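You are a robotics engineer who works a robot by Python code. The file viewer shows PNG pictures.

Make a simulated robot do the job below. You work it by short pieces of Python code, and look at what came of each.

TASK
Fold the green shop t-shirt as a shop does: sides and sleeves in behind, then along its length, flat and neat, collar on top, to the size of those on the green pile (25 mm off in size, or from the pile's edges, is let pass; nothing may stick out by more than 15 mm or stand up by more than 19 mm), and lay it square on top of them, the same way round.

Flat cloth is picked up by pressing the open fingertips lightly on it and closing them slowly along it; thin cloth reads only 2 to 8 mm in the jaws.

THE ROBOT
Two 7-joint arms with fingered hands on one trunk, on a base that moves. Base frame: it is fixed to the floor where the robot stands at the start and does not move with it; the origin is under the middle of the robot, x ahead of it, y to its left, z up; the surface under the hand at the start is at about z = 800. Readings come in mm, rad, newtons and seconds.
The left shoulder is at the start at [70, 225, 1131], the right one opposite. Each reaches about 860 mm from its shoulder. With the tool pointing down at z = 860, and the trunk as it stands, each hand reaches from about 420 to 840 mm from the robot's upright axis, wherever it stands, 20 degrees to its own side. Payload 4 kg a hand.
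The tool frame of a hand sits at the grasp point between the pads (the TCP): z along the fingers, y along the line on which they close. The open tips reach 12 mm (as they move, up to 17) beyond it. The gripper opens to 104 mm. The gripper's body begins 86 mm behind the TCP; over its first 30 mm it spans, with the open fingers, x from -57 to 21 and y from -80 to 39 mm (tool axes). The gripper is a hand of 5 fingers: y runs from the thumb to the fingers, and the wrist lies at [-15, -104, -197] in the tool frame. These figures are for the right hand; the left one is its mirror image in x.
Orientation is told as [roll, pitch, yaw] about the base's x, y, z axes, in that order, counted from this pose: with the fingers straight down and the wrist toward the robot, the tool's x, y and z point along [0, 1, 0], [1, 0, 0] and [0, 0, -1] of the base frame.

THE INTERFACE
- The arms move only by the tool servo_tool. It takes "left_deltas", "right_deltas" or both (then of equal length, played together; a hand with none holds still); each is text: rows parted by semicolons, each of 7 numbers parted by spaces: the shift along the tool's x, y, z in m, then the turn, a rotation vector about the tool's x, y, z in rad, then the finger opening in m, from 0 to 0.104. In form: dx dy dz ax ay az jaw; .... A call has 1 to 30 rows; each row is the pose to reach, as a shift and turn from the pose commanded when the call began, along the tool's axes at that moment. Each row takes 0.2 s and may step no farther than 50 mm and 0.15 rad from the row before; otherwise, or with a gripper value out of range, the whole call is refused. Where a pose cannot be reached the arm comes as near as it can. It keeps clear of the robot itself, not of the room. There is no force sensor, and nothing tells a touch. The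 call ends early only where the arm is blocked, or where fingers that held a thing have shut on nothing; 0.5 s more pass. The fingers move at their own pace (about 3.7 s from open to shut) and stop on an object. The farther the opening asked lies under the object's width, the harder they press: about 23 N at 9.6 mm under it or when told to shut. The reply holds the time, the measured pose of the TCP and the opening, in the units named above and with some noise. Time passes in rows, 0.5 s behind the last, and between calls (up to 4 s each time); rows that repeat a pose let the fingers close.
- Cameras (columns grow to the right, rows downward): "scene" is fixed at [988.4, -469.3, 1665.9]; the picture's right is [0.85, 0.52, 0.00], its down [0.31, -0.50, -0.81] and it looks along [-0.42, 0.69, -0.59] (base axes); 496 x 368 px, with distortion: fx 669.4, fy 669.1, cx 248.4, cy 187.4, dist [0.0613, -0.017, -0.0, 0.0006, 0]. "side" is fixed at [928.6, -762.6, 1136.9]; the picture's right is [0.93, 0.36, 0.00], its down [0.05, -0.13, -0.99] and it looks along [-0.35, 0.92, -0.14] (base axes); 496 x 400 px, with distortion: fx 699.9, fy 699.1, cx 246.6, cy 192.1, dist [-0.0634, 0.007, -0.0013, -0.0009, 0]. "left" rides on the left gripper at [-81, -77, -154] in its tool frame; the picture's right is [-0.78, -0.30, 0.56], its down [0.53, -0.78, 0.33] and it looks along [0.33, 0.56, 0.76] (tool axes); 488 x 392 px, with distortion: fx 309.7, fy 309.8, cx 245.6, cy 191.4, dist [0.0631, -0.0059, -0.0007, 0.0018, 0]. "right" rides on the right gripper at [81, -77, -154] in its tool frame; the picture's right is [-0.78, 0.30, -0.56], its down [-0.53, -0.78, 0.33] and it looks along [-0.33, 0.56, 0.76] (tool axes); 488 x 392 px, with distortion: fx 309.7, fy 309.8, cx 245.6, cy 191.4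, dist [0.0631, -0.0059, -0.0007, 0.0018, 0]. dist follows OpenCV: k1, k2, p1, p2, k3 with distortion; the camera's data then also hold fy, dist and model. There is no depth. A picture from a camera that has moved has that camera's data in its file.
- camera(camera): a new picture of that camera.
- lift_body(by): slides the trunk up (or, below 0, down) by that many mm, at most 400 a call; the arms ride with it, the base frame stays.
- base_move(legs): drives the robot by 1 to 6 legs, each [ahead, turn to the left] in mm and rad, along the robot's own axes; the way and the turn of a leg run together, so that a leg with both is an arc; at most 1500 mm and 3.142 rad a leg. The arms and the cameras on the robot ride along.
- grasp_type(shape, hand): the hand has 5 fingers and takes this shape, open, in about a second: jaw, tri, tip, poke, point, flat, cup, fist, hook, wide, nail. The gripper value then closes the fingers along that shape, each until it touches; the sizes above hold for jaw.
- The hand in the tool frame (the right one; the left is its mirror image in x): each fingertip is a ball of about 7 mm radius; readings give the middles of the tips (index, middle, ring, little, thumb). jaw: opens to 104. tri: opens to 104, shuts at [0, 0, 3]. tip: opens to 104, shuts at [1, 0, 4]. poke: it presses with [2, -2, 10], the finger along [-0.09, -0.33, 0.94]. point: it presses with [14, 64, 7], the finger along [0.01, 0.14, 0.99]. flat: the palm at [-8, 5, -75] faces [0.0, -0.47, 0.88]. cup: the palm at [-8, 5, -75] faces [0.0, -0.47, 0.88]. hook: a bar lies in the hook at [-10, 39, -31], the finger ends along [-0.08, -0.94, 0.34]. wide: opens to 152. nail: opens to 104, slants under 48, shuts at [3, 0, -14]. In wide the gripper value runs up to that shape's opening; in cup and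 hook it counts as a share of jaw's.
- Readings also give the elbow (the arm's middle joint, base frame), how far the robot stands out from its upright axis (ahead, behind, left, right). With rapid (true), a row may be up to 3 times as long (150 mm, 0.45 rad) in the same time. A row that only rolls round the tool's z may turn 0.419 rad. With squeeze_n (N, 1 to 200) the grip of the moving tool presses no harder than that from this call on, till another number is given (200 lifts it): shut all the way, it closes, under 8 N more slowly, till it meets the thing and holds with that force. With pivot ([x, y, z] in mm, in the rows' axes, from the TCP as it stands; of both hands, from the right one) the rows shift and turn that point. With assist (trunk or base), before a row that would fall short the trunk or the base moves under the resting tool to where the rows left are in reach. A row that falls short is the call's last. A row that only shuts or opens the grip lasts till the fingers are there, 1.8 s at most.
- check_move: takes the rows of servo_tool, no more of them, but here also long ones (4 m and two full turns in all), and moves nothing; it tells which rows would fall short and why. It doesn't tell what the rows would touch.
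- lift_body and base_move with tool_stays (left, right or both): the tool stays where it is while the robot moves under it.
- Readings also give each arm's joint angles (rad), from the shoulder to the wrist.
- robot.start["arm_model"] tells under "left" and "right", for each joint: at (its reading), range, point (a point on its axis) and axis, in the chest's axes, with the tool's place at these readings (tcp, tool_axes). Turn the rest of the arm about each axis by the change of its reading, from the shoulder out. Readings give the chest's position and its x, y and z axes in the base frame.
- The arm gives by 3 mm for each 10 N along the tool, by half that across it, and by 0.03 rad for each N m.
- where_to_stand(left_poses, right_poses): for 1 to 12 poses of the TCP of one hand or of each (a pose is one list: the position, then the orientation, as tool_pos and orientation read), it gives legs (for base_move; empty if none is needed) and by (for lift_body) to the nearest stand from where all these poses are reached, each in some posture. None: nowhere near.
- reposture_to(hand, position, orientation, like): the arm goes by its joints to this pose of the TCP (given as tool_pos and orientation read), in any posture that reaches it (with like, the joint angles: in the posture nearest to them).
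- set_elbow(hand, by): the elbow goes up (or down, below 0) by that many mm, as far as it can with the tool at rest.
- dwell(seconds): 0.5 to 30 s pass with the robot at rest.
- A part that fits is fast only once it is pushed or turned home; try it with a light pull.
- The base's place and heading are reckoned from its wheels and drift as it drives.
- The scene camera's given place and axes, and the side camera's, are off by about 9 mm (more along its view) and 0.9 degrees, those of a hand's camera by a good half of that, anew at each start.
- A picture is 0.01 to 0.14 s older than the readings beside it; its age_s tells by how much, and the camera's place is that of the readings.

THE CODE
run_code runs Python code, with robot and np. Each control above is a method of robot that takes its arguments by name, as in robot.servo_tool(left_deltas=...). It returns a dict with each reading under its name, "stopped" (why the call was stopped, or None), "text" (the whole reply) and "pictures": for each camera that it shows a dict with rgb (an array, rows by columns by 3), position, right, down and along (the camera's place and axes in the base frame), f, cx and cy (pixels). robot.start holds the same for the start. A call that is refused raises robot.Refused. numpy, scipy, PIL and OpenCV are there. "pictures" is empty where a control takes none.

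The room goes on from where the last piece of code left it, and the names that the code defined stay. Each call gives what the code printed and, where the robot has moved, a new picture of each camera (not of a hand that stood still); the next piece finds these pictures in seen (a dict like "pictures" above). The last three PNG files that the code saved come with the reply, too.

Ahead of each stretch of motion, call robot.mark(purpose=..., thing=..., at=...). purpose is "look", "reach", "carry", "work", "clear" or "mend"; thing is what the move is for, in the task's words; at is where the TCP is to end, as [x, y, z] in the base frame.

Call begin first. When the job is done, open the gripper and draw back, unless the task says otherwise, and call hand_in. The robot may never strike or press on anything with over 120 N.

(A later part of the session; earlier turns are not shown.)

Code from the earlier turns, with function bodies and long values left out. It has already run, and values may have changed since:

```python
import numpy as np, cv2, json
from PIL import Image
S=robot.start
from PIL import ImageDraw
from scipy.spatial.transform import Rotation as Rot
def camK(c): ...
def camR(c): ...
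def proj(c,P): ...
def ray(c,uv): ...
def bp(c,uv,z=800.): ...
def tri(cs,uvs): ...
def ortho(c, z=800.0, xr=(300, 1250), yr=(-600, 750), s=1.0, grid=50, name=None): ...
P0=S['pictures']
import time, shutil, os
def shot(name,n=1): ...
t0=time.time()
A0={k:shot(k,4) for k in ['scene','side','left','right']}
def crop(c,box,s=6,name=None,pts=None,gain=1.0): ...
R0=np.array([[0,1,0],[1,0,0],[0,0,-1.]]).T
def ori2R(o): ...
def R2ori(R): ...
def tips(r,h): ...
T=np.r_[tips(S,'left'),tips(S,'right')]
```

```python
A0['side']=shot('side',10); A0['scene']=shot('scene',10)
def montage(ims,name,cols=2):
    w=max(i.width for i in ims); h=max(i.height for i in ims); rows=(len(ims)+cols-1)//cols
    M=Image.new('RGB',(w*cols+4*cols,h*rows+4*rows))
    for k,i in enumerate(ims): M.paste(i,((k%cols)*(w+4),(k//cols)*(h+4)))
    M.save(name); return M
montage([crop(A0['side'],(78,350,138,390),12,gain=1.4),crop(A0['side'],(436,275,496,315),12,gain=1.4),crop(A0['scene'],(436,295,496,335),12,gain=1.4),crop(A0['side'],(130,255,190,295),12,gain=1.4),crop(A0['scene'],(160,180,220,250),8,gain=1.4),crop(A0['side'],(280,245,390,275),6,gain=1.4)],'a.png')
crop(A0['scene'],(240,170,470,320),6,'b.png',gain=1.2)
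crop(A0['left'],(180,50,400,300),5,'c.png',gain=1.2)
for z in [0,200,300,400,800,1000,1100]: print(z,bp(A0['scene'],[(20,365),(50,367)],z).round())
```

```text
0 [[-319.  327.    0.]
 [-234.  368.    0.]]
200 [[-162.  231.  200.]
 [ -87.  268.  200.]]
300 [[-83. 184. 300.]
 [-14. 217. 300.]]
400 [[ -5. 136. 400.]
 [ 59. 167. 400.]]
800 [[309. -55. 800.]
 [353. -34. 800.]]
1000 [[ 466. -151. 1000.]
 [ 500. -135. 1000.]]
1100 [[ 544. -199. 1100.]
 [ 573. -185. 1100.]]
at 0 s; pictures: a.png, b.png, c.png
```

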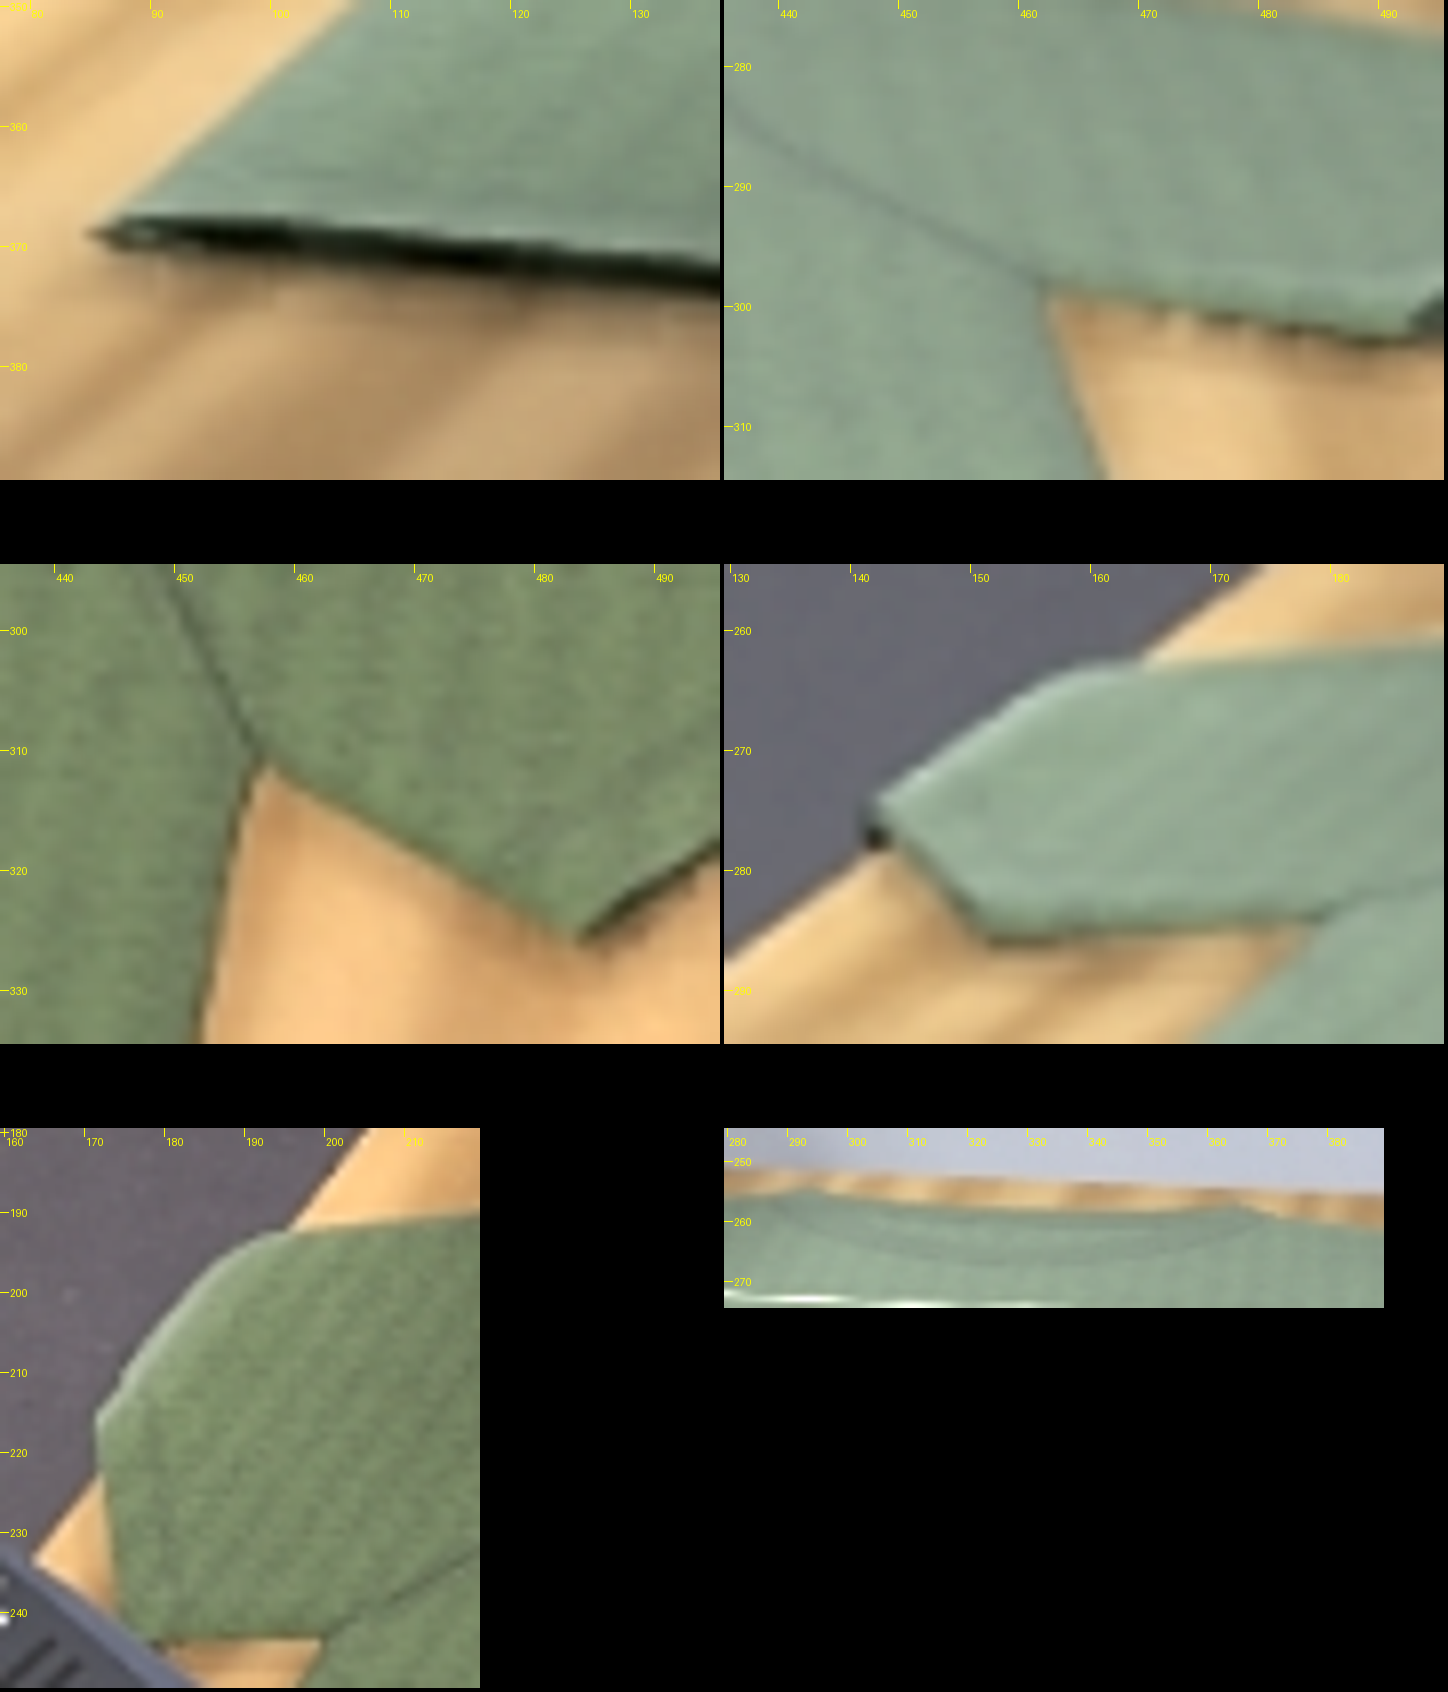

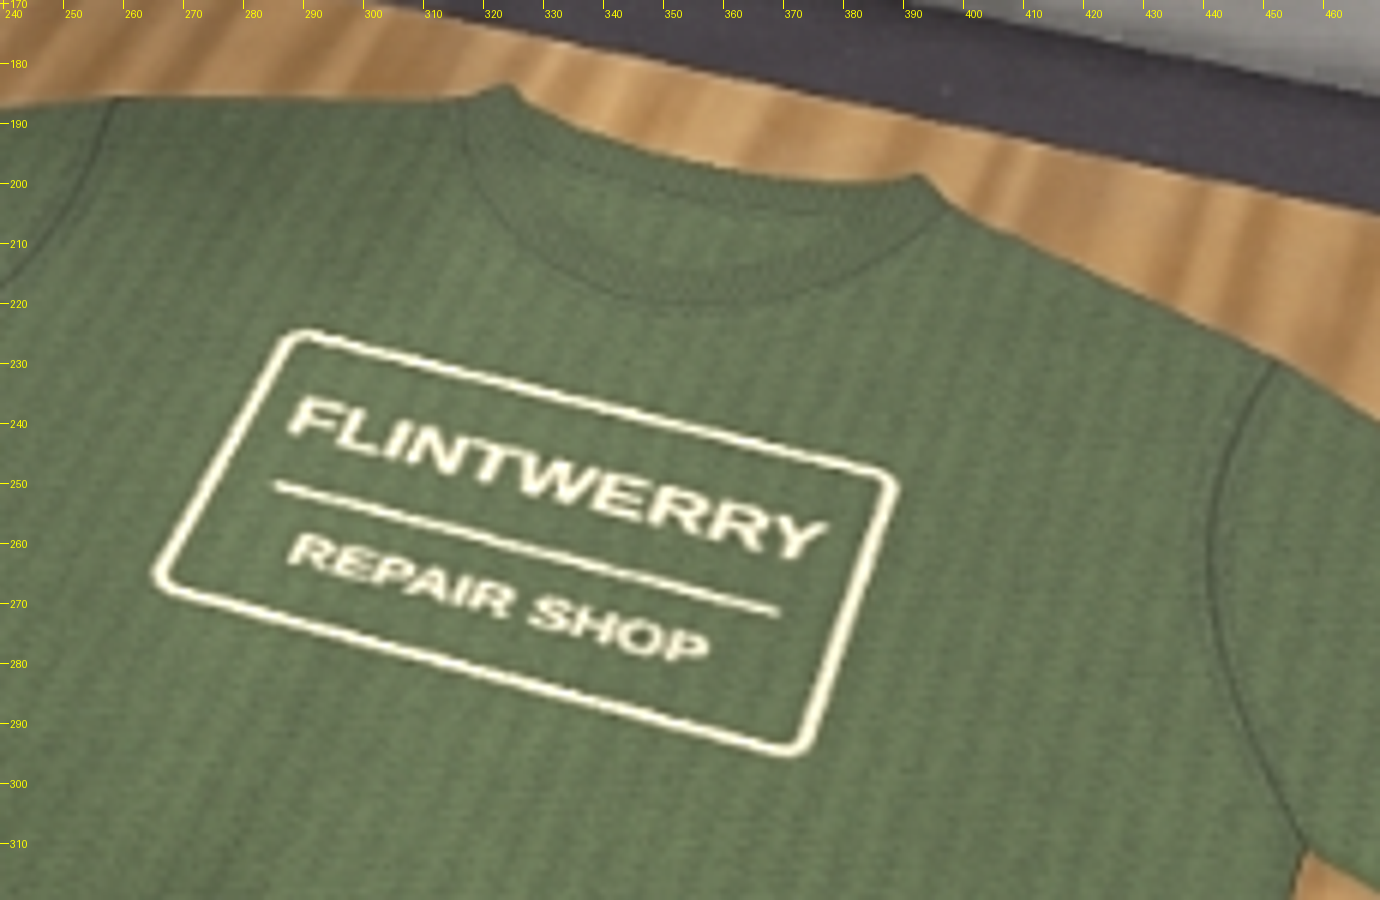

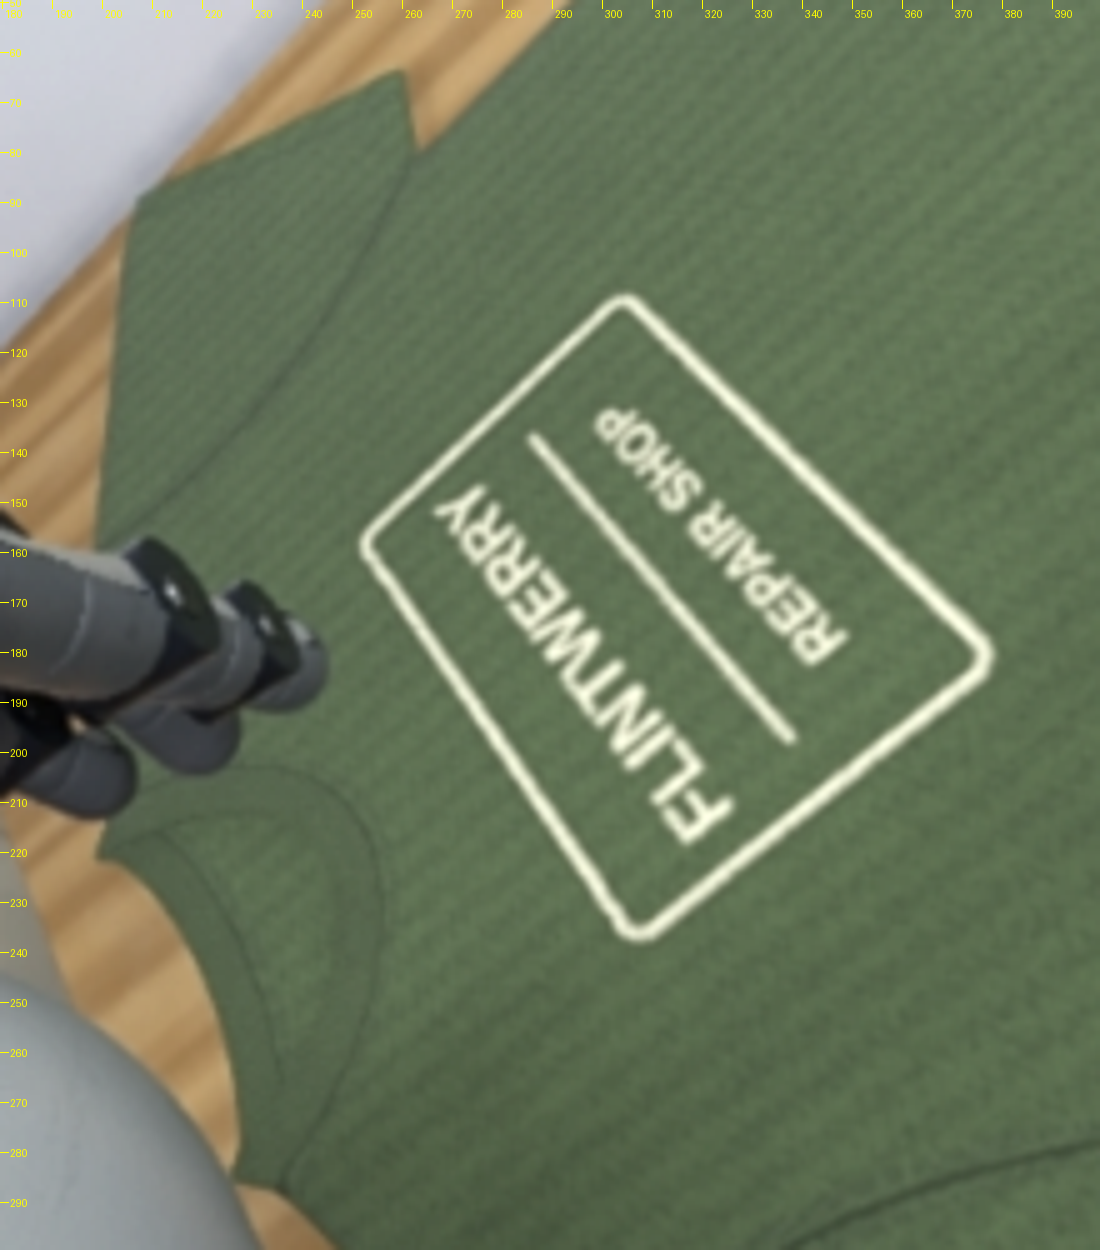

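```python
montage([crop(A0['scene'],(180,65,280,115),7,gain=1.4),crop(A0['scene'],(135,285,240,365),7,gain=1.4),crop(A0['side'],(160,160,290,215),6,gain=1.4),crop(A0['side'],(245,262,390,305),5,gain=1.2)],'a.png')
montage([crop(A0['left'],(150,140,260,230),7,gain=1.6),crop(A0['left'],(220,310,330,392),7,gain=1.6),crop(A0['right'],(250,150,360,230),7,gain=1.6),crop(A0['right'],(180,320,280,392),7,gain=1.6)],'b.png')
montage([crop(A0['left'],(400,230,488,392),6,gain=1.4),crop(A0['side'],(400,250,496,400),6,gain=1.3),crop(A0['scene'],(210,20,310,170),6,gain=1.2)],'c.png',cols=3)
```

```text
at 0 s; pictures: a.png, b.png, c.png
```

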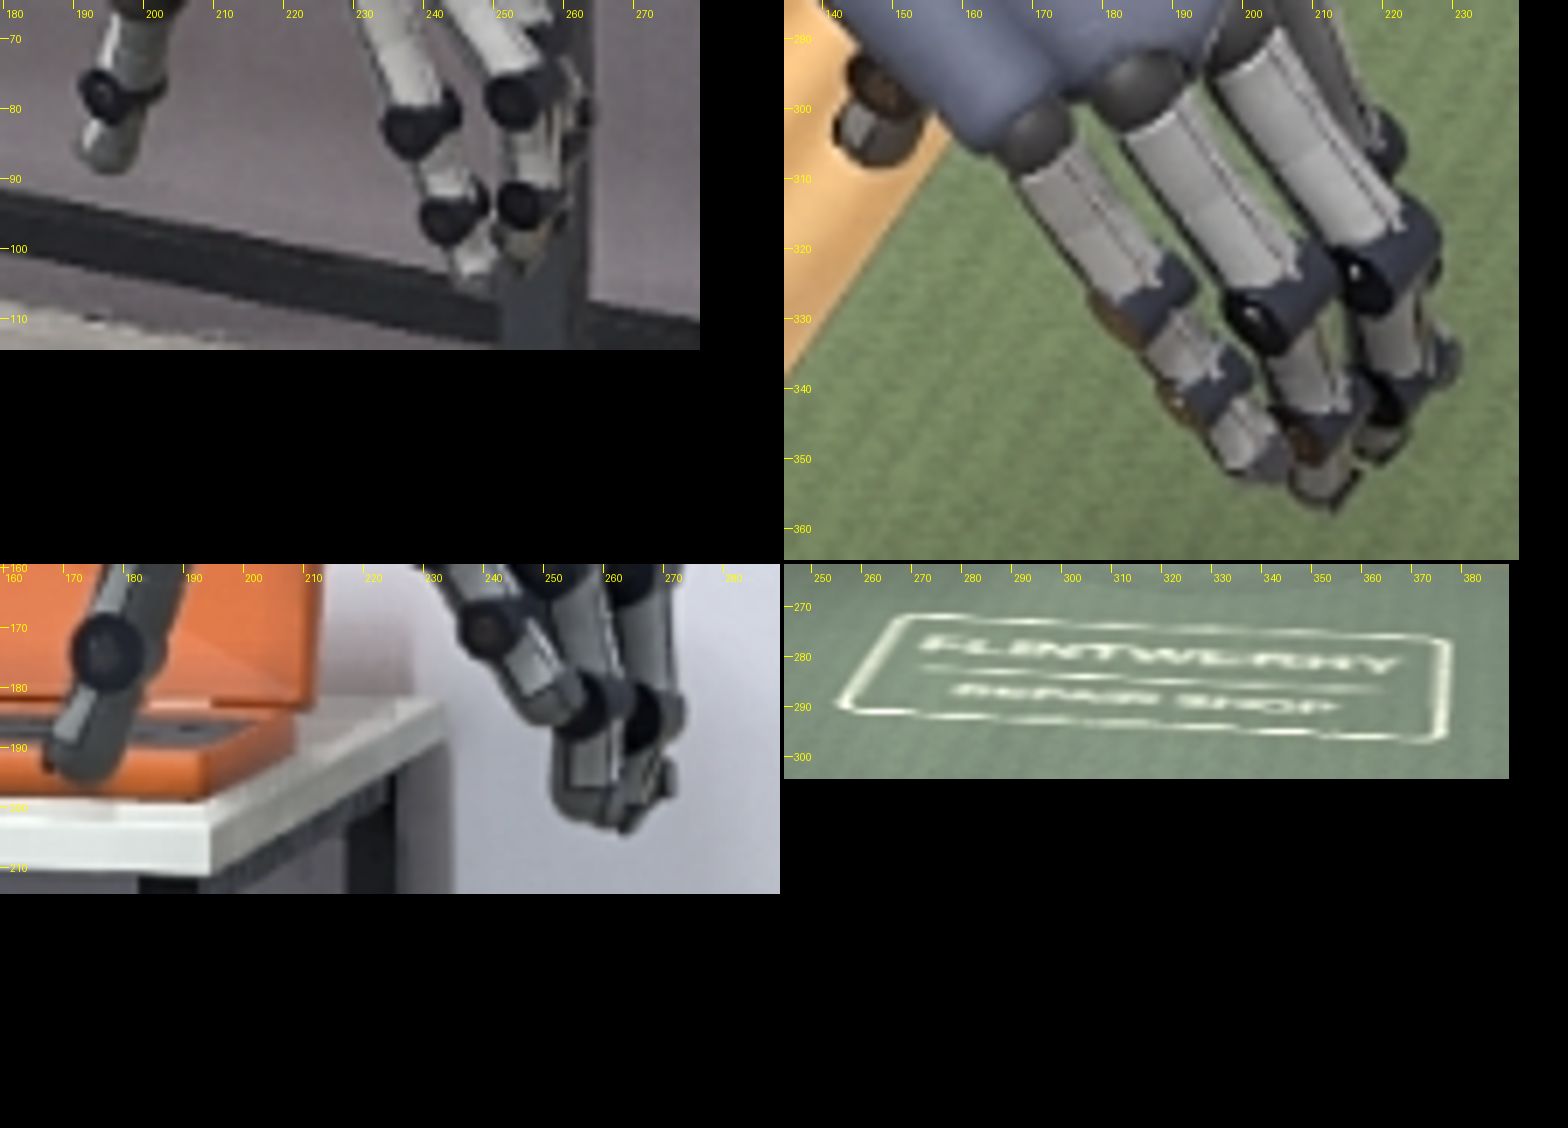

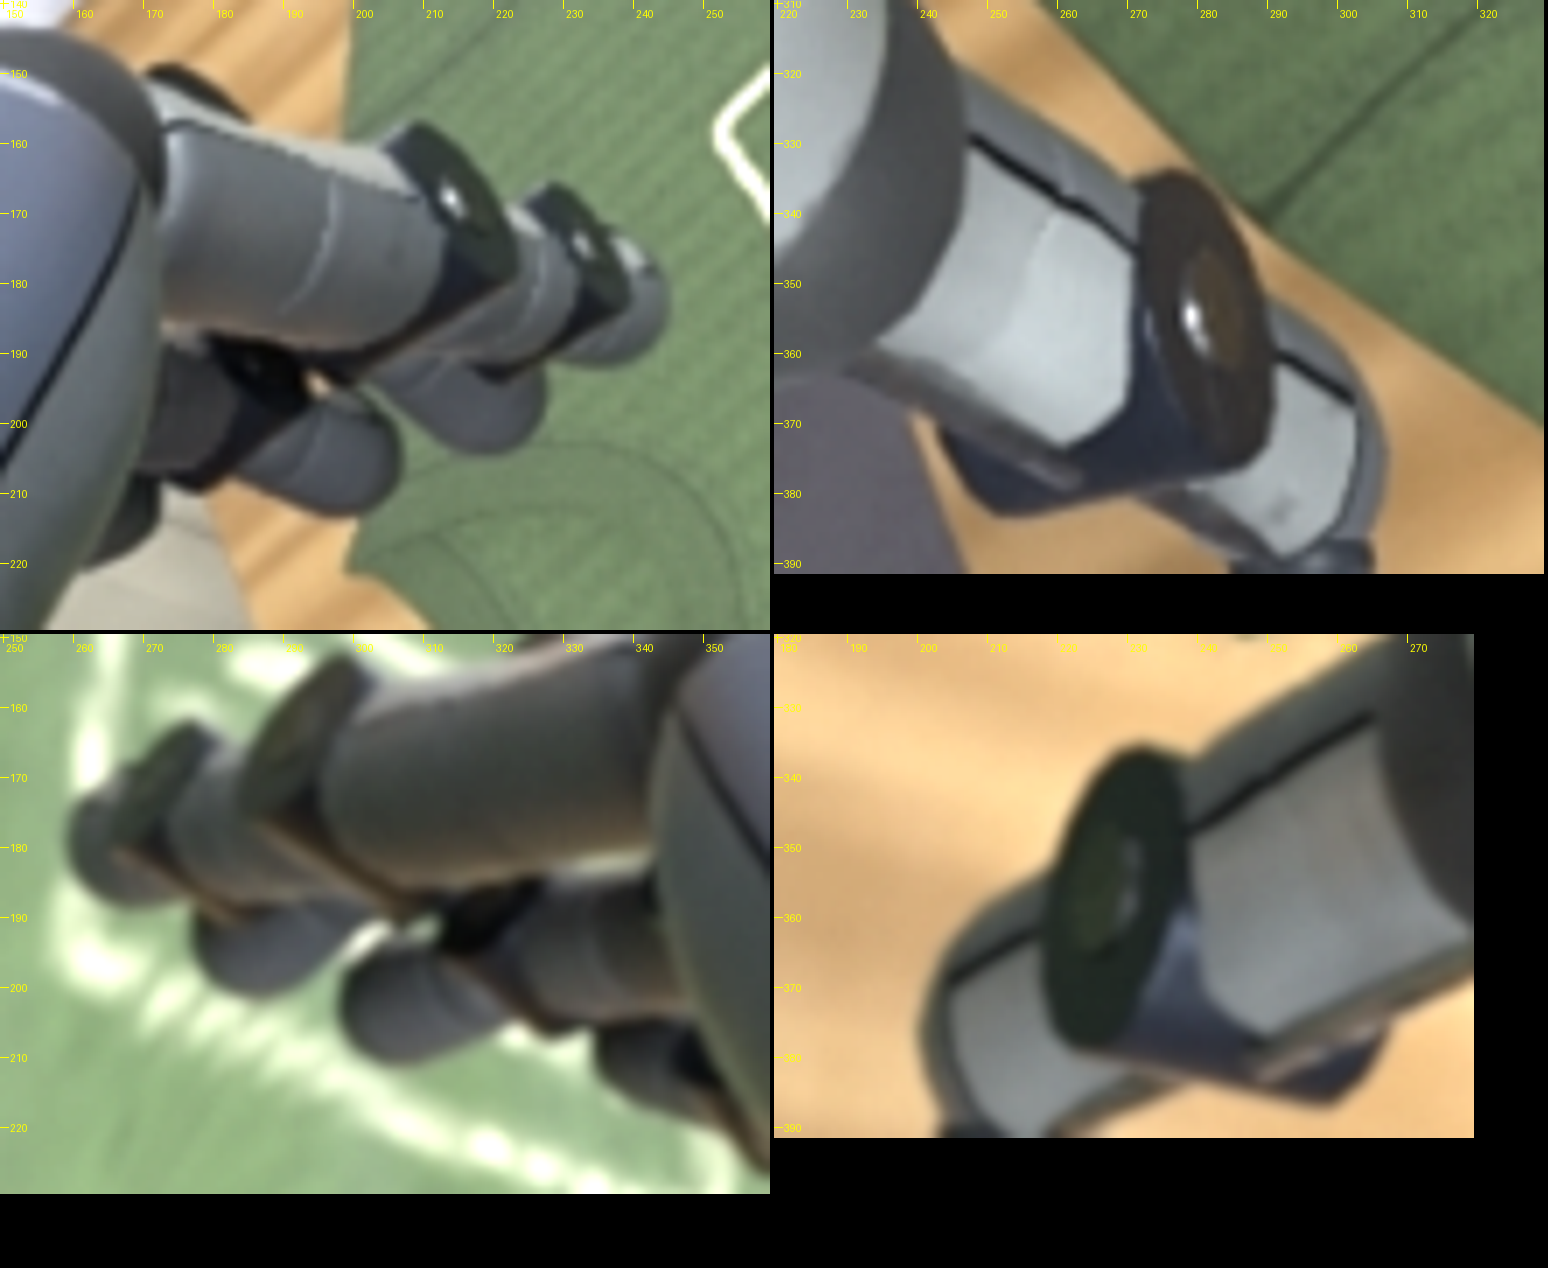

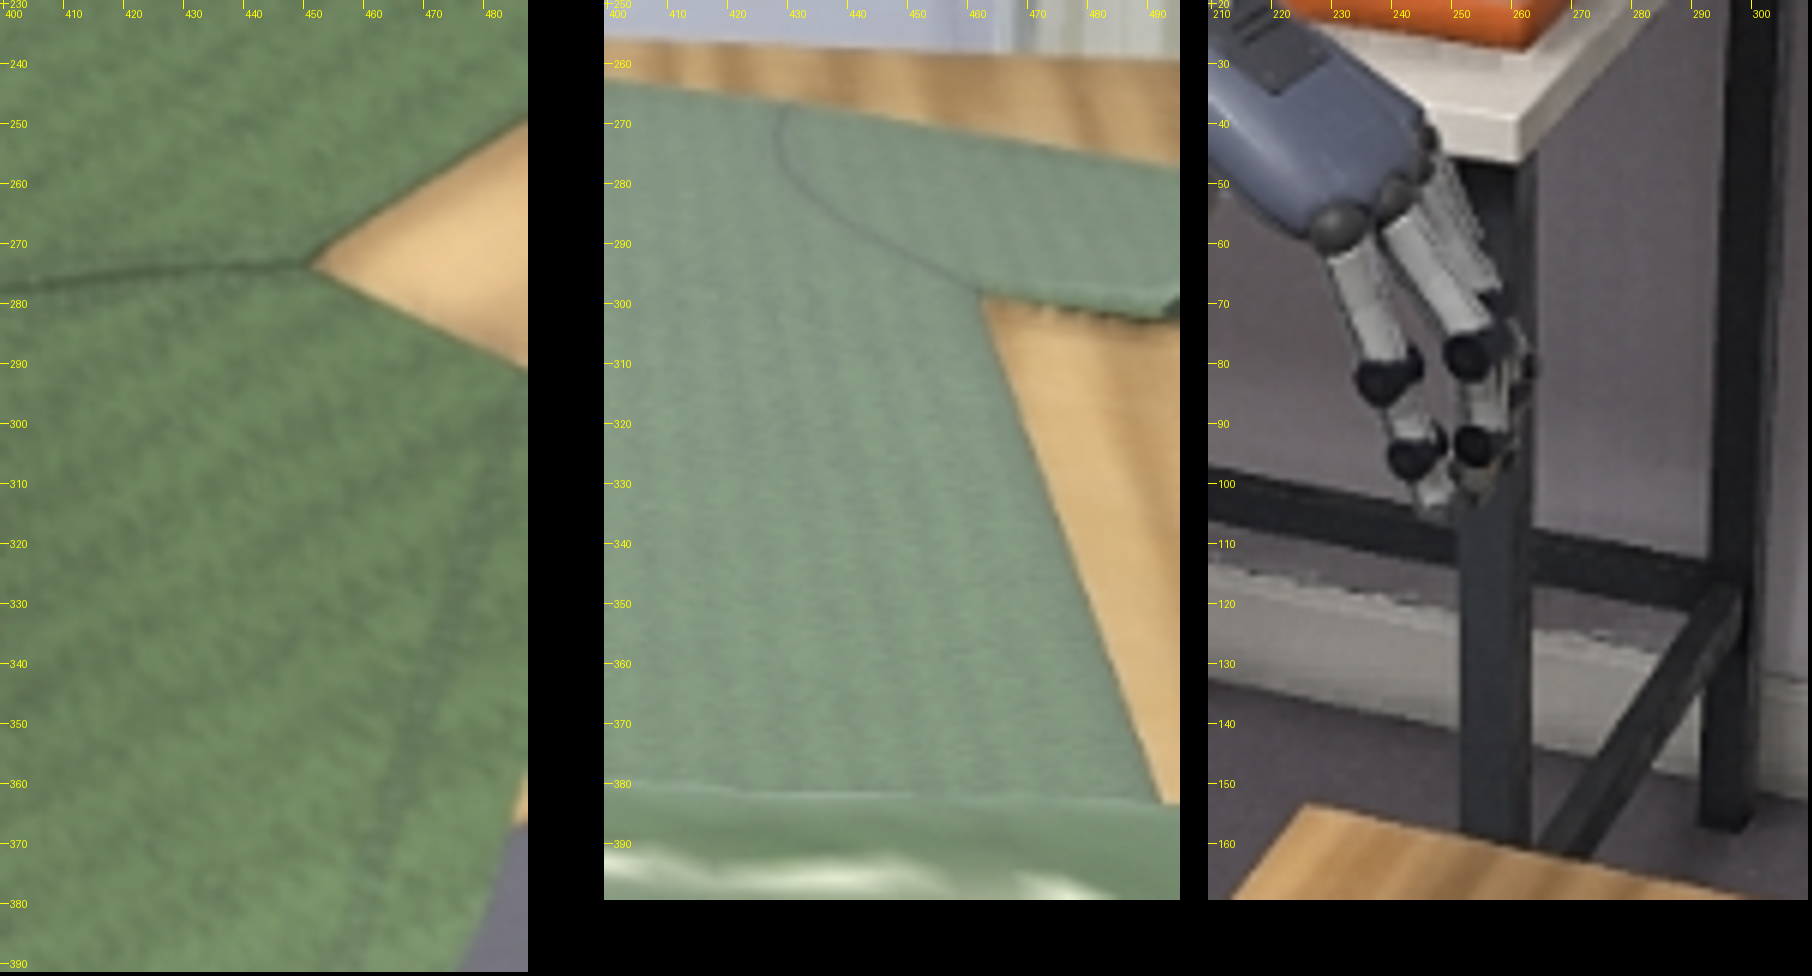

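```python
from scipy.optimize import least_squares
from scipy.ndimage import map_coordinates, gaussian_filter
def edge_pts(c,p,q,n=12,half=4,mode='edge'):
    # sub-pixel points of a colour edge (or a bright ridge) near the pixel segment p-q
    p=np.array(p,float);q=np.array(q,float); d=(q-p)/np.linalg.norm(q-p); nn=np.array([-d[1],d[0]])
    im=c['rgb'].astype(float); out=[]
    ts=np.arange(-half,half+.01,.1)
    for a in np.linspace(0,1,n):
        o=p+a*(q-p)
        prof=np.mean([[map_coordinates(im[...,k],[(o+s*d)[1]+ts*nn[1],(o+s*d)[0]+ts*nn[0]],order=1,mode='nearest') for k in range(3)] for s in (-1.5,-.5,.5,1.5)],0)
        if mode=='ridge':
            w=prof[0]-prof[0].min(); w=np.clip(w-.4*w.max(),0,None)
        else:
            g=np.gradient(gaussian_filter(prof,(0,4)),axis=1); w=np.linalg.norm(g,axis=0); w=np.clip(w-.6*w.max(),0,None)
        out.append(o+nn*(w@ts)/w.sum())
    return np.array(out)
def fitline(P):
    m=P.mean(0); d=np.linalg.svd(P-m)[2][0]; return m,d
def isect(a,b):
    t=np.linalg.solve(np.c_[a[1],-b[1]],b[0]-a[0]); return a[0]+t[0]*a[1]
def print_corners(c,rough,z=805,half=3):
    rough=np.array(rough,float); L=[]
    for i in range(4):
        p,q=rough[i],rough[(i+1)%4]; e=edge_pts(c,p+.15*(q-p),p+.85*(q-p),14,half,'ridge'); L.append(fitline(bp(c,e,z)[:,:2]))
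    C=np.array([isect(L[i-1],L[i]) for i in range(4)])
    return proj(c,np.c_[C,np.full(4,z)])
pc={'scene':print_corners(A0['scene'],[(288.5,224),(389.3,248.5),(372.5,295.8),(264.5,267)]),
    'left':print_corners(A0['left'],[(307,238),(251,158.3),(304.5,107.5),(379,180.7)]),
    'side':print_corners(A0['side'],[(268.3,271.8),(377.3,276.7),(375.6,297.2),(255.5,290.5)],half=2.5)}
print(pc)
OBS=[]  # (view, point, uv, sigma)
for k in pc:
    for i in range(4): OBS.append((k+'0',f'pr{i}',pc[k][i],.25))
for n,d in {'apN':{'scene':(199.7,243.2),'left':(450.7,273.5),'side':(179.5,283.8)},'apF':{'scene':(457.3,311),'left':(263.3,80.3),'side':(462.3,298.3)},
  'slF':{'scene':(483.7,325.8),'left':(260,63.2),'side':(492.5,302)},'nkN':{'scene':(324,183.2),'left':(226,286),'side':(294,254.5)},'nkF':{'scene':(392.7,198.2),'left':(198.7,221),'side':(365.5,256.7)},
  'tc':{'scene':(225.7,153.3),'side':(185,247)},'wt':{'scene':(261.3,39),'side':(194.5,202.5)},'hemF':{'right':(225,100.3)},'hemN':{'side':(84.5,369)},'tipF':{'left':(207.3,89)},'shN':{'left':(289.5,342),'scene':(259,185.7)},'shF':{'scene':(452.3,229.3),'side':(430,267)}}.items():
    for k,uv in d.items(): OBS.append((k+'0',n,np.array(uv),.7))
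TL,TR=tips(S,'left'),tips(S,'right')
KN=[('scene0',TL[4],(194.8,85.3),1),('scene0',TL[0],(247,102.5),1),('scene0',TR[4],(148.3,303.5),1),('scene0',TR[2],(211.3,352.3),1),('scene0',TR[3],(200.5,348.5),1.5),('scene0',TR[1],(219,346),1),
 ('side0',TR[4],(174,190),1),('side0',TR[2],(257,197),1),('side0',TR[3],(250,181.5),1.5),
 ('left0',TL[0],(235.7,182.7),1.5),('left0',TL[1],(218.3,195),1.5),('left0',TL[2],(197.5,204),1.5),('left0',TL[4],(291.5,373.5),3),
 ('right0',TR[0],(268,179.5),1.5),('right0',TR[1],(286,192.3),1.5),('right0',TR[2],(307.3,202),1.5),('right0',TR[4],(215.5,375),3)]
LN=[('scene0','far',edge_pts(A0['scene'],(455.5,318),(446.5,364),6)),('left0','far',edge_pts(A0['left'],(270,73),(338,4),8)),('right0','far',edge_pts(A0['right'],(75,4),(218,96),8)),('side0','far',edge_pts(A0['side'],(464.5,305),(490.5,378),6)),
 ('right0','hem',edge_pts(A0['right'],(223,108),(146,385),8)),('side0','hem',edge_pts(A0['side'],(105,368.5),(215,377.5),6,half=2)),
 ('scene0','tfront',edge_pts(A0['scene'],(222,158),(200,187),4)),('scene0','tfront',edge_pts(A0['scene'],(135,287),(63,364),6)),('side0','tfront',edge_pts(A0['side'],(135,283.5),(5,380),8)),
 ('left0','tback',edge_pts(A0['left'],(165,138),(285,4),8,half=3)),('right0','tback',edge_pts(A0['right'],(176,3),(352,133),8)),
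 ('scene0','tleft',edge_pts(A0['scene'],(232,155),(490,209.5),8)),('side0','tleft',edge_pts(A0['side'],(192,247.3),(490,259.5),8,half=2.5)),
 ('scene0','near',edge_pts(A0['scene'],(157,311),(117,364),5)),('side0','near',edge_pts(A0['side'],(174,289),(92,363),8)),('left0','near',edge_pts(A0['left'],(457,269),(484,251),4))]
V={k+'0':(k,A0[k]) for k in A0}
def corr(c,p):
    # p: small turn about and shift along the camera's own axes
    R=camR(c); R2=Rot.from_rotvec(p[:3]).as_matrix().T@R
    d=dict(c); d['right'],d['down'],d['along']=R2; d['position']=np.asarray(c['position'])+p[3:]@R; return d
cams=['scene','side','left','right']
names=sorted({o[1] for o in OBS}); lnames=sorted({l[1] for l in LN})
def unpack(x):
    cp={k:x[6*i:6*i+6] for i,k in enumerate(cams)}; i=24; zt=x[i]; i+=1
    pts={n:x[i+3*j:i+3*j+3] for j,n in enumerate(names)}; i+=3*len(names)
    ls={n:x[i+2*j:i+2*j+2] for j,n in enumerate(lnames)}
    return cp,zt,pts,ls
def res(x):
    cp,zt,pts,ls=unpack(x); C={v:corr(c,cp[k]) for v,(k,c) in V.items()}; r=[]
    for k in cams:
        s=(1 if k in('scene','side') else .6); r+=list(cp[k][:3]/(.011*s))+list(cp[k][3:]/(np.array([6,6,10])*s))
    for v,n,uv,s in OBS: r+=list((proj(C[v],pts[n])-uv)/s)
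    for v,P,uv,s in KN: r+=list((proj(C[v],P)-uv)/s)
    for n in names:
        if n=='tc': r.append((pts[n][2]-zt)/.3)
        elif n.startswith('pr'): r.append((pts[n][2]-zt-5)/.3)
        elif n!='wt': r.append((pts[n][2]-zt-3)/1.)
    for v,n,uv in LN:
        z=zt if n[0]=='t' else zt+(5 if (n=='hem' and v=='side0') else 3)
        P=bp(C[v],uv,z); a,d=ls[n]; nn=np.array([np.cos(a),np.sin(a),0]); e=P@nn-d
        sc=np.linalg.norm(proj(C[v],P+nn)-proj(C[v],P),axis=1)
        r+=list(e*sc/1.2)
    r.append((zt-800)/10)
    return np.array(r)
x0=np.r_[np.zeros(24),800.]
for n in names:
    o=[o for o in OBS if o[1]==n][0]; x0=np.r_[x0,bp(V[o[0]][1],o[2],803)[0]]
for n in lnames:
    l=[l for l in LN if l[1]==n][0]; m,d=fitline(bp(V[l[0]][1],l[2],803)[:,:2]); a=np.radians(9.3)+(np.pi/2 if n in('hem','tleft') else 0); x0=np.r_[x0,a,m@[np.cos(a),np.sin(a)]]
sol=least_squares(res,x0,loss='soft_l1',x_scale='jac'); CP,ZT,PTS,LS=unpack(sol.x)
cov=np.linalg.inv(sol.jac.T@sol.jac)
np.set_printoptions(precision=3,suppress=True,linewidth=170)
print('cost',sol.cost,len(sol.fun),'zt',ZT,np.sqrt(cov[24,24]))
for k in cams: print(k,np.degrees(CP[k][:3]),CP[k][3:])
for n in lnames: print(n,np.degrees(LS[n][0]),LS[n][1])
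TH=LS['tfront'][0]
def toT(P,th=None):
    th=TH if th is None else th
    P=np.array(P,float); Q=P.copy(); Q[...,0]=P[...,0]*np.cos(th)+P[...,1]*np.sin(th); Q[...,1]=-P[...,0]*np.sin(th)+P[...,1]*np.cos(th); return Q
def toB(P): return toT(P,-TH)
for n in names: print(n,toT(PTS[n]).round(1))
for v,P,uv,s in KN: print(v,(proj(corr(V[v][1],CP[V[v][0]]),P)-uv).round(1),end='; ')
```

```text
{'scene': array([[288.39760491, 224.80585811],
       [388.56989349, 249.17386821],
       [372.76143099, 295.60301599],
       [265.08609766, 266.88025019]]), 'left': array([[306.69538148, 237.89848131],
       [251.73079197, 157.66836738],
       [304.22734112, 108.12776204],
       [378.7187027 , 181.18479471]]), 'side': array([[268.31625367, 272.16123921],
       [376.82099026, 276.58150062],
       [375.62787615, 296.50481052],
       [255.50362632, 290.7137425 ]])}
cost 42.1796573247467 259 zt 800.9451310955093 1.4328120348953122
scene [0.345 0.249 0.598] [ 6.794 -5.399 -4.329]
side [0.411 0.541 0.11 ] [5.452 0.642 0.243]
left [ 0.365 -0.408 -0.099] [-2.537 -4.981  1.295]
right [-0.012 -0.291  0.156] [-3.331 -3.599  8.384]
far 9.02587409628234 934.5987272273352
hem 99.18886034846314 -123.61814455733965
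near 9.549114362974922 440.13549473265
tback 9.03312046857026 1069.9253777257547
tfront 9.27518563132897 355.7741629024312
tleft 98.97323982712733 618.9967065226961
apF [936.5 287.7 804.1]
apN [438.7 290.2 804.2]
hemF [ 934.5 -123.3  803.9]
hemN [ 439.8 -125.2  803.9]
nkF [765.6 575.  804.6]
nkN [611.6 576.6 804. ]
pr0 [584.7 406.6 805.8]
pr1 [791.8 405.4 806. ]
pr2 [791.5 269.3 805.9]
pr3 [584.1 270.4 805.7]
shF [897.5 515.2 803.7]
shN [478.2 516.1 804. ]
slF [982.9 267.9 805.3]
tc [355.2 617.6 801. ]
tipF [1069.6  399.4  803.9]
wt [ 200.3 1268.9  806.6]
scene0 [-0.   0.1]; scene0 [0.6 0.4]; scene0 [0.7 0.4]; scene0 [-0.2  0. ]; scene0 [1.  0.2]; scene0 [-1.1 -0.9]; side0 [0.7 1. ]; side0 [ 0.  -0.7]; side0 [-0.1 -0.7]; left0 [0.2 0.1]; left0 [-0.1  0.1]; left0 [-0.1  0.7]; left0 [-0.2 -0.1]; right0 [ 0.1 -0.3]; right0 [0.  0.6]; right0 [0.7 0.3]; right0 [-0.1 -2.8];
at 0 s; pictures: none, as the robot has not moved
```

```python
TH=np.radians(9.2)
def cc(k,c): return corr(c,CP[k])
def orthoT(c,z=805.,ur=(300,1100),vr=(-550,700),s=1.0,grid=50,name=None,gain=1.2,lines=None):
    us=np.arange(ur[1],ur[0],-1/s); vs=np.arange(vr[1],vr[0],-1/s)
    U,Vv=np.meshgrid(us,vs,indexing='ij')
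    uv=proj(c,toB(np.stack([U,Vv,np.full_like(U,z)],-1))).astype(np.float32)
    im=cv2.remap(np.clip(c['rgb']*gain,0,255).astype(np.uint8),uv[...,0],uv[...,1],cv2.INTER_CUBIC)
    I=Image.fromarray(im); d=ImageDraw.Draw(I,'RGBA')
    if grid:
        for x in range(int(np.ceil(ur[0]/grid))*grid,int(ur[1])+1,grid):
            r=(ur[1]-x)*s; d.line([(0,r),(I.width,r)],fill=(255,255,255,70 if x%(2*grid)==0 else 35)); d.text((2,r-11),str(x),fill=(255,255,0,255))
        for y in range(int(np.ceil(vr[0]/grid))*grid,int(vr[1])+1,grid):
            q=(vr[1]-y)*s; d.line([(q,0),(q,I.height)],fill=(255,255,255,70 if y%(2*grid)==0 else 35)); d.text((q+2,2),str(y),fill=(255,255,0,255))
    for L in (lines or []):
        d.line([((vr[1]-p[1])*s,(ur[1]-p[0])*s) for p in L],fill=(255,0,0,200))
    if name: I.save(name)
    return I
cr,cs=cc('right',A0['right']),cc('side',A0['side'])
for z in [820,825,830,835,840]:
    print(z,'print',toT(bp(cr,[(269,128),(260.5,197),(351,235)],z))[:,:2].round().tolist(),'edge R',toT(bp(cr,[(254,92.5),(222.5,272),(253.5,316.5),(364,229)],z))[:,:2].round().tolist(),'side',toT(bp(cs,[(240,371.5),(420,381),(490,383.5),(206,398)],z))[:,:2].round().tolist())
print('bottom',toT(bp(cr,[(214.5,268),(217.5,281),(246,319.5),(251,95)],803))[:,:2].round().tolist())
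orthoT(cr,830,(550,1080),(-520,-80),2.2,name='a.png')
orthoT(cs,830,(550,1080),(-520,-80),2.2,name='b.png')
```

```text
820 print [[917.0, -208.0], [781.0, -214.0], [794.0, -417.0]] edge R [[972.0, -164.0], [652.0, -176.0], [611.0, -233.0], [819.0, -453.0]] side [[640.0, -132.0], [847.0, -123.0], [925.0, -117.0], [619.0, -212.0]]
825 print [[912.0, -205.0], [777.0, -211.0], [790.0, -411.0]] edge R [[966.0, -162.0], [650.0, -173.0], [610.0, -229.0], [816.0, -447.0]] side [[642.0, -144.0], [846.0, -135.0], [923.0, -130.0], [622.0, -223.0]]
830 print [[907.0, -201.0], [774.0, -208.0], [787.0, -405.0]] edge R [[961.0, -160.0], [649.0, -171.0], [610.0, -226.0], [812.0, -440.0]] side [[645.0, -157.0], [845.0, -148.0], [921.0, -142.0], [625.0, -234.0]]
835 print [[902.0, -198.0], [771.0, -205.0], [783.0, -400.0]] edge R [[955.0, -157.0], [648.0, -168.0], [609.0, -223.0], [808.0, -434.0]] side [[647.0, -169.0], [845.0, -160.0], [919.0, -154.0], [628.0, -245.0]]
840 print [[897.0, -195.0], [767.0, -201.0], [780.0, -394.0]] edge R [[949.0, -155.0], [646.0, -166.0], [608.0, -219.0], [804.0, -427.0]] side [[650.0, -181.0], [844.0, -172.0], [917.0, -167.0], [631.0, -256.0]]
bottom [[658.0, -172.0], [644.0, -180.0], [608.0, -233.0], [983.0, -168.0]]
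at 0 s; pictures: a.png, b.png
```

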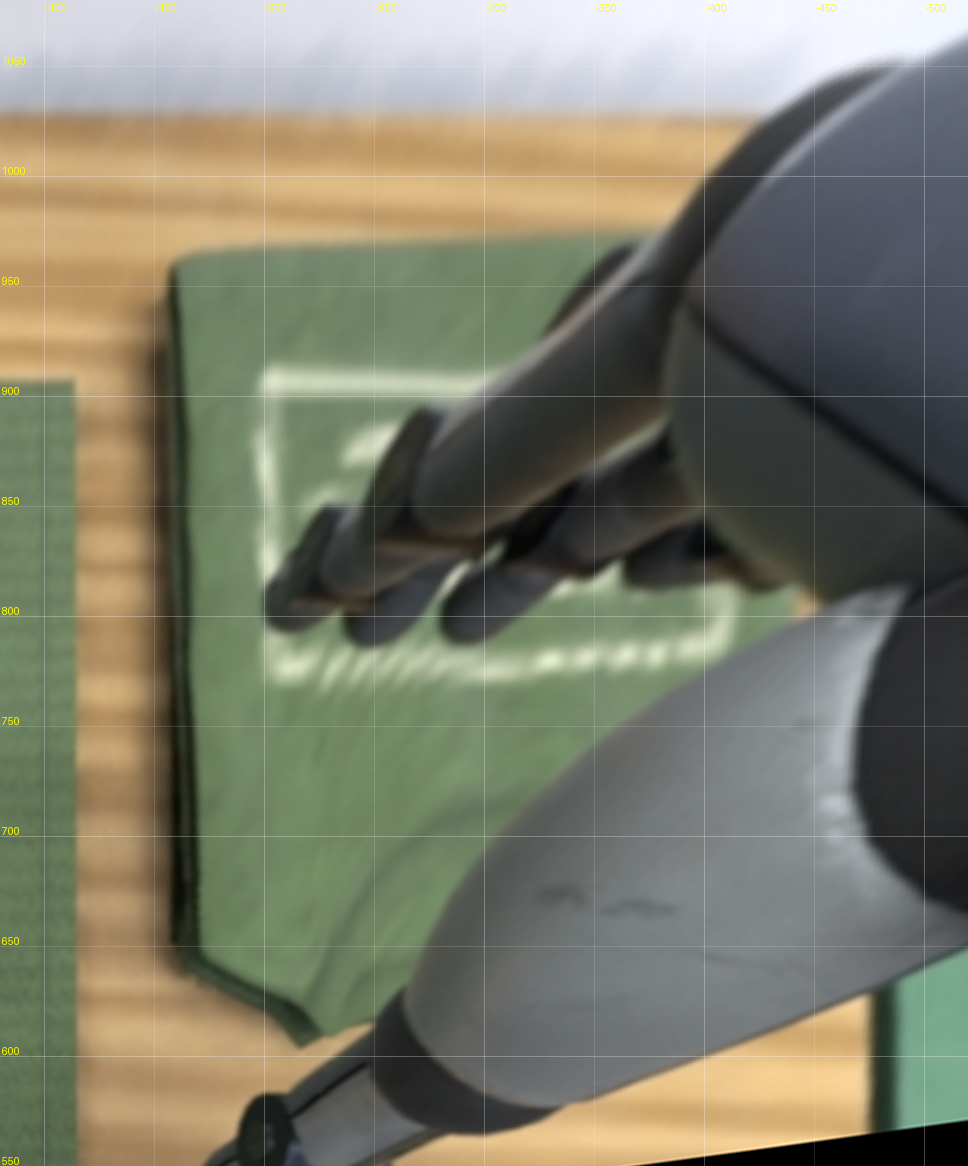

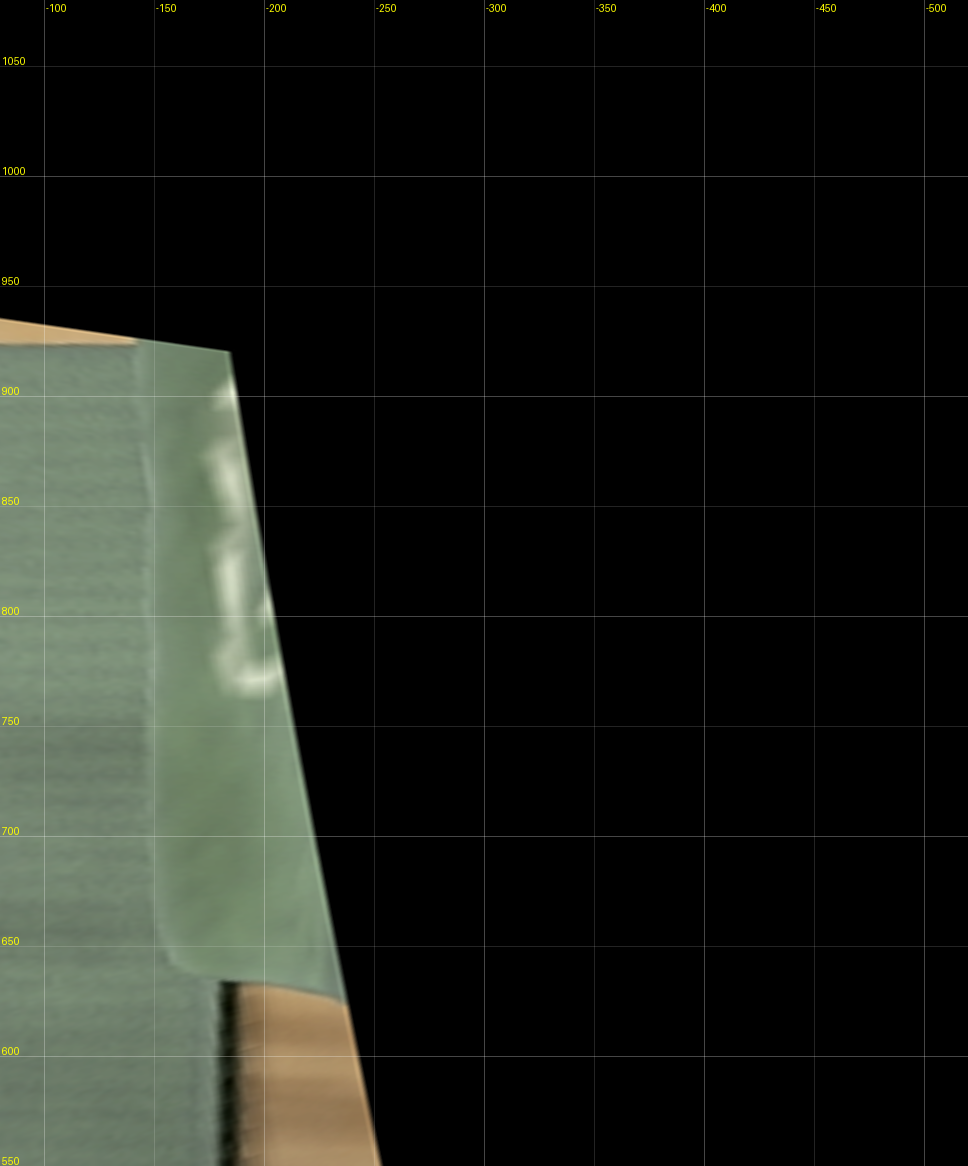

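```python
LAST=S
def st(r,full=False):
    global LAST; LAST=r
    print('t',r.get('t'),'stopped',r['stopped'],'base',r['robot x, y, heading'],'chest',r['chest position'])
    for h in ('left','right'):
        o=R2ori(Rot.from_euler('z',-TH).as_matrix()@ori2R(r[h+'_orientation']))
        print(' ',h,'T',toT(r[h+'_tool_pos']).round(1),'ori',np.degrees(o).round(1),'gap',r[h+'_finger_gap'],'q',r[h+'_joint angles'],'elbow',toT(r[h+'_elbow']).round())
        if full: print('    tips',r[h+'_fingertips'])
robot.mark(purpose='reach',thing='green shop t-shirt',at=[230,-170,1028])
r=robot.base_move(legs=[[-400,-0.5]]); st(r); print(r['text'])
A1={k:shot(k,4) for k in ['scene','side','left','right']}; S1=r
```

```text
t 2.8 stopped None base [-386.1, 97.1, -0.505] chest [-385.9, 98.0, 1131.2]
  left T [ 217.6  269.3 1101.2] ori [  0.    0.  -38.2] gap 103.6 q [-0.143, 1.395, 0.89, 2.07, 1.506, -1.712, 0.363] elbow [  37.  546. 1087.]
  right T [ 121.5 -210.3 1028.4] ori [  0.    0.  -38.1] gap 103.6 q [1.672, 0.251, -1.419, 1.491, -2.094, 1.534, -1.934] elbow [-233. -311. 1167.]
t: 2.8
left_tool_pos: [171.7, 300.6, 1101.2]
left_orientation: [0.0, 0.0, -0.506]
left_finger_gap: 103.6
left_shape: jaw
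left_fingertips: [[-6.0, 57.9, 3.0], [11.0, 58.6, 3.5], [28.1, 59.6, -0.2], [42.9, 56.4, -19.6], [-0.2, -60.1, 1.4]]
left_joint angles: [-0.143, 1.395, 0.89, 2.07, 1.506, -1.712, 0.363]
left_elbow: [-51.0, 545.0, 1087.0]
right_tool_pos: [153.6, -188.2, 1028.4]
right_orientation: [0.0, 0.0, -0.504]
right_finger_gap: 103.6
right_shape: jaw
right_fingertips: [[6.0, 57.8, 3.1], [-11.5, 58.2, 4.3], [-28.4, 59.3, -0.1], [-42.9, 56.0, -19.3], [0.2, -58.6, 2.6]]
right_joint angles: [1.672, 0.251, -1.419, 1.491, -2.094, 1.534, -1.934]
right_elbow: [-180.0, -344.0, 1167.0]
trunk travel left (down, up): [-626.0, 314.0]
robot x, y, heading: [-386.1, 97.1, -0.505]
stands out: [690.0, 270.0, 620.0, 360.0]
chest position: [-385.9, 98.0, 1131.2]
chest axes: [[0.8755, -0.4832, 0.0008], [0.4832, 0.8755, 0.0003], [-0.0009, 0.0001, 1.0]]
at 3 s; pictures: scene, right, left, side
```

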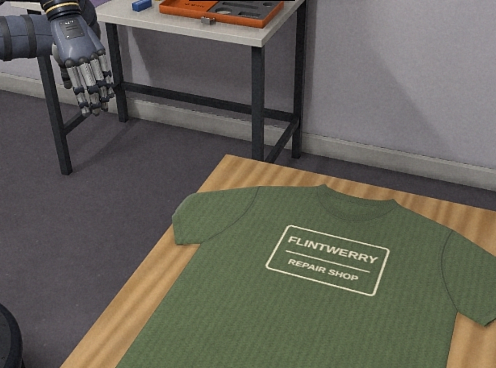

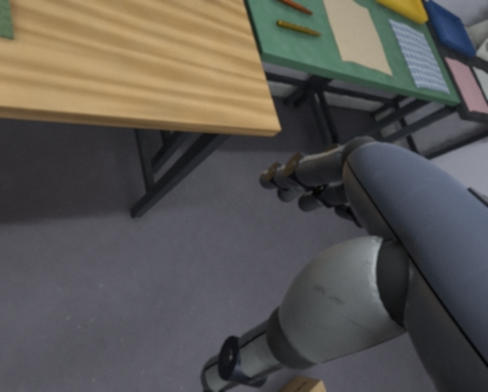

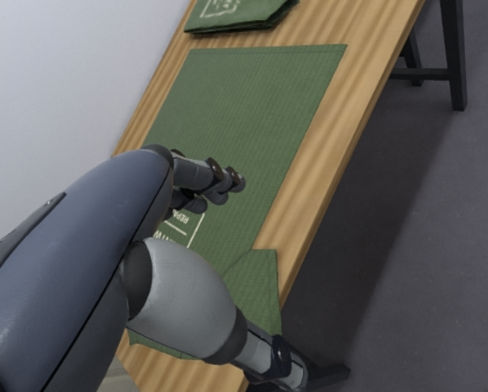

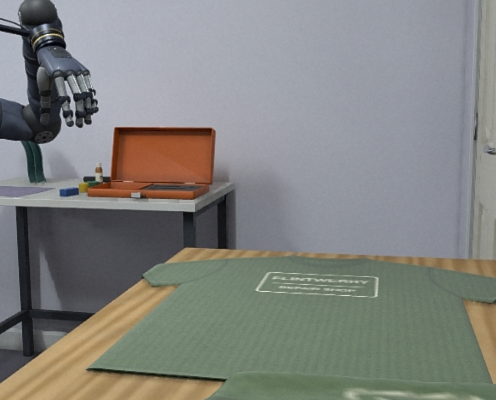

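```python
cl,cr,csn=cc('left',A1['left']),cc('right',A1['right']),cc('scene',A1['scene'])
crop(A1['left'],(0,0,488,392),3,'a.png',gain=1.8)
crop(A1['right'],(0,0,488,392),3,'b.png',gain=1.8)
crop(A1['scene'],(0,280,100,368),8,'c.png',gain=3)
print('feet L',toT(bp(cl,[(459,110),(349,372),(416,85)],0)).round())
print('feet R',toT(bp(cr,[(135,216),(335,150),(305,380)],0)).round())
print('table corner R',toT(bp(cr,[(280,130),(262,60),(245,0),(0,107)],801)).round())
print('hem',toT(bp(cl,[(347,44),(191,48)],804)).round(),toT(bp(cr,[(13,39)],804)).round())
print('base',toT([*S1['chest position']]))
for z in (100,200,300,400):
    P=bp(csn,[(0,304),(12,315),(21,335),(22,355)],z); d=P[:,:2]-np.array(S1['chest position'][:2]); h=S1['robot x, y, heading'][2]
    print(z,(d@np.array([[np.cos(h),-np.sin(h)],[np.sin(h),np.cos(h)]])).round().tolist(),np.linalg.norm(d,axis=1).round())
```

```text
feet L [[ 414. -471.    0.]
 [ 405.  570.    0.]
 [ 599. -570.    0.]]
feet R [[  412.  -476.     0.]
 [  717. -1855.     0.]
 [ -392. -1077.     0.]]
table corner R [[ 347. -514.  801.]
 [ 504. -522.  801.]
 [ 650. -524.  801.]
 [ 346. -104.  801.]]
hem [[ 434. -124.  804.]
 [ 924. -129.  804.]] [[ 434. -122.  804.]]
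base [-365.268  158.438 1131.2  ]
100 [[-266.0, 256.0], [-198.0, 277.0], [-100.0, 279.0], [-20.0, 261.0]] [369. 340. 296. 262.]
200 [[-155.0, 251.0], [-91.0, 270.0], [1.0, 272.0], [76.0, 256.0]] [295. 285. 272. 266.]
300 [[-44.0, 246.0], [16.0, 264.0], [101.0, 266.0], [171.0, 250.0]] [249. 264. 284. 303.]
400 [[67.0, 240.0], [123.0, 257.0], [202.0, 259.0], [266.0, 244.0]] [250. 285. 328. 362.]
at 3 s; pictures: a.png, b.png, c.png
```

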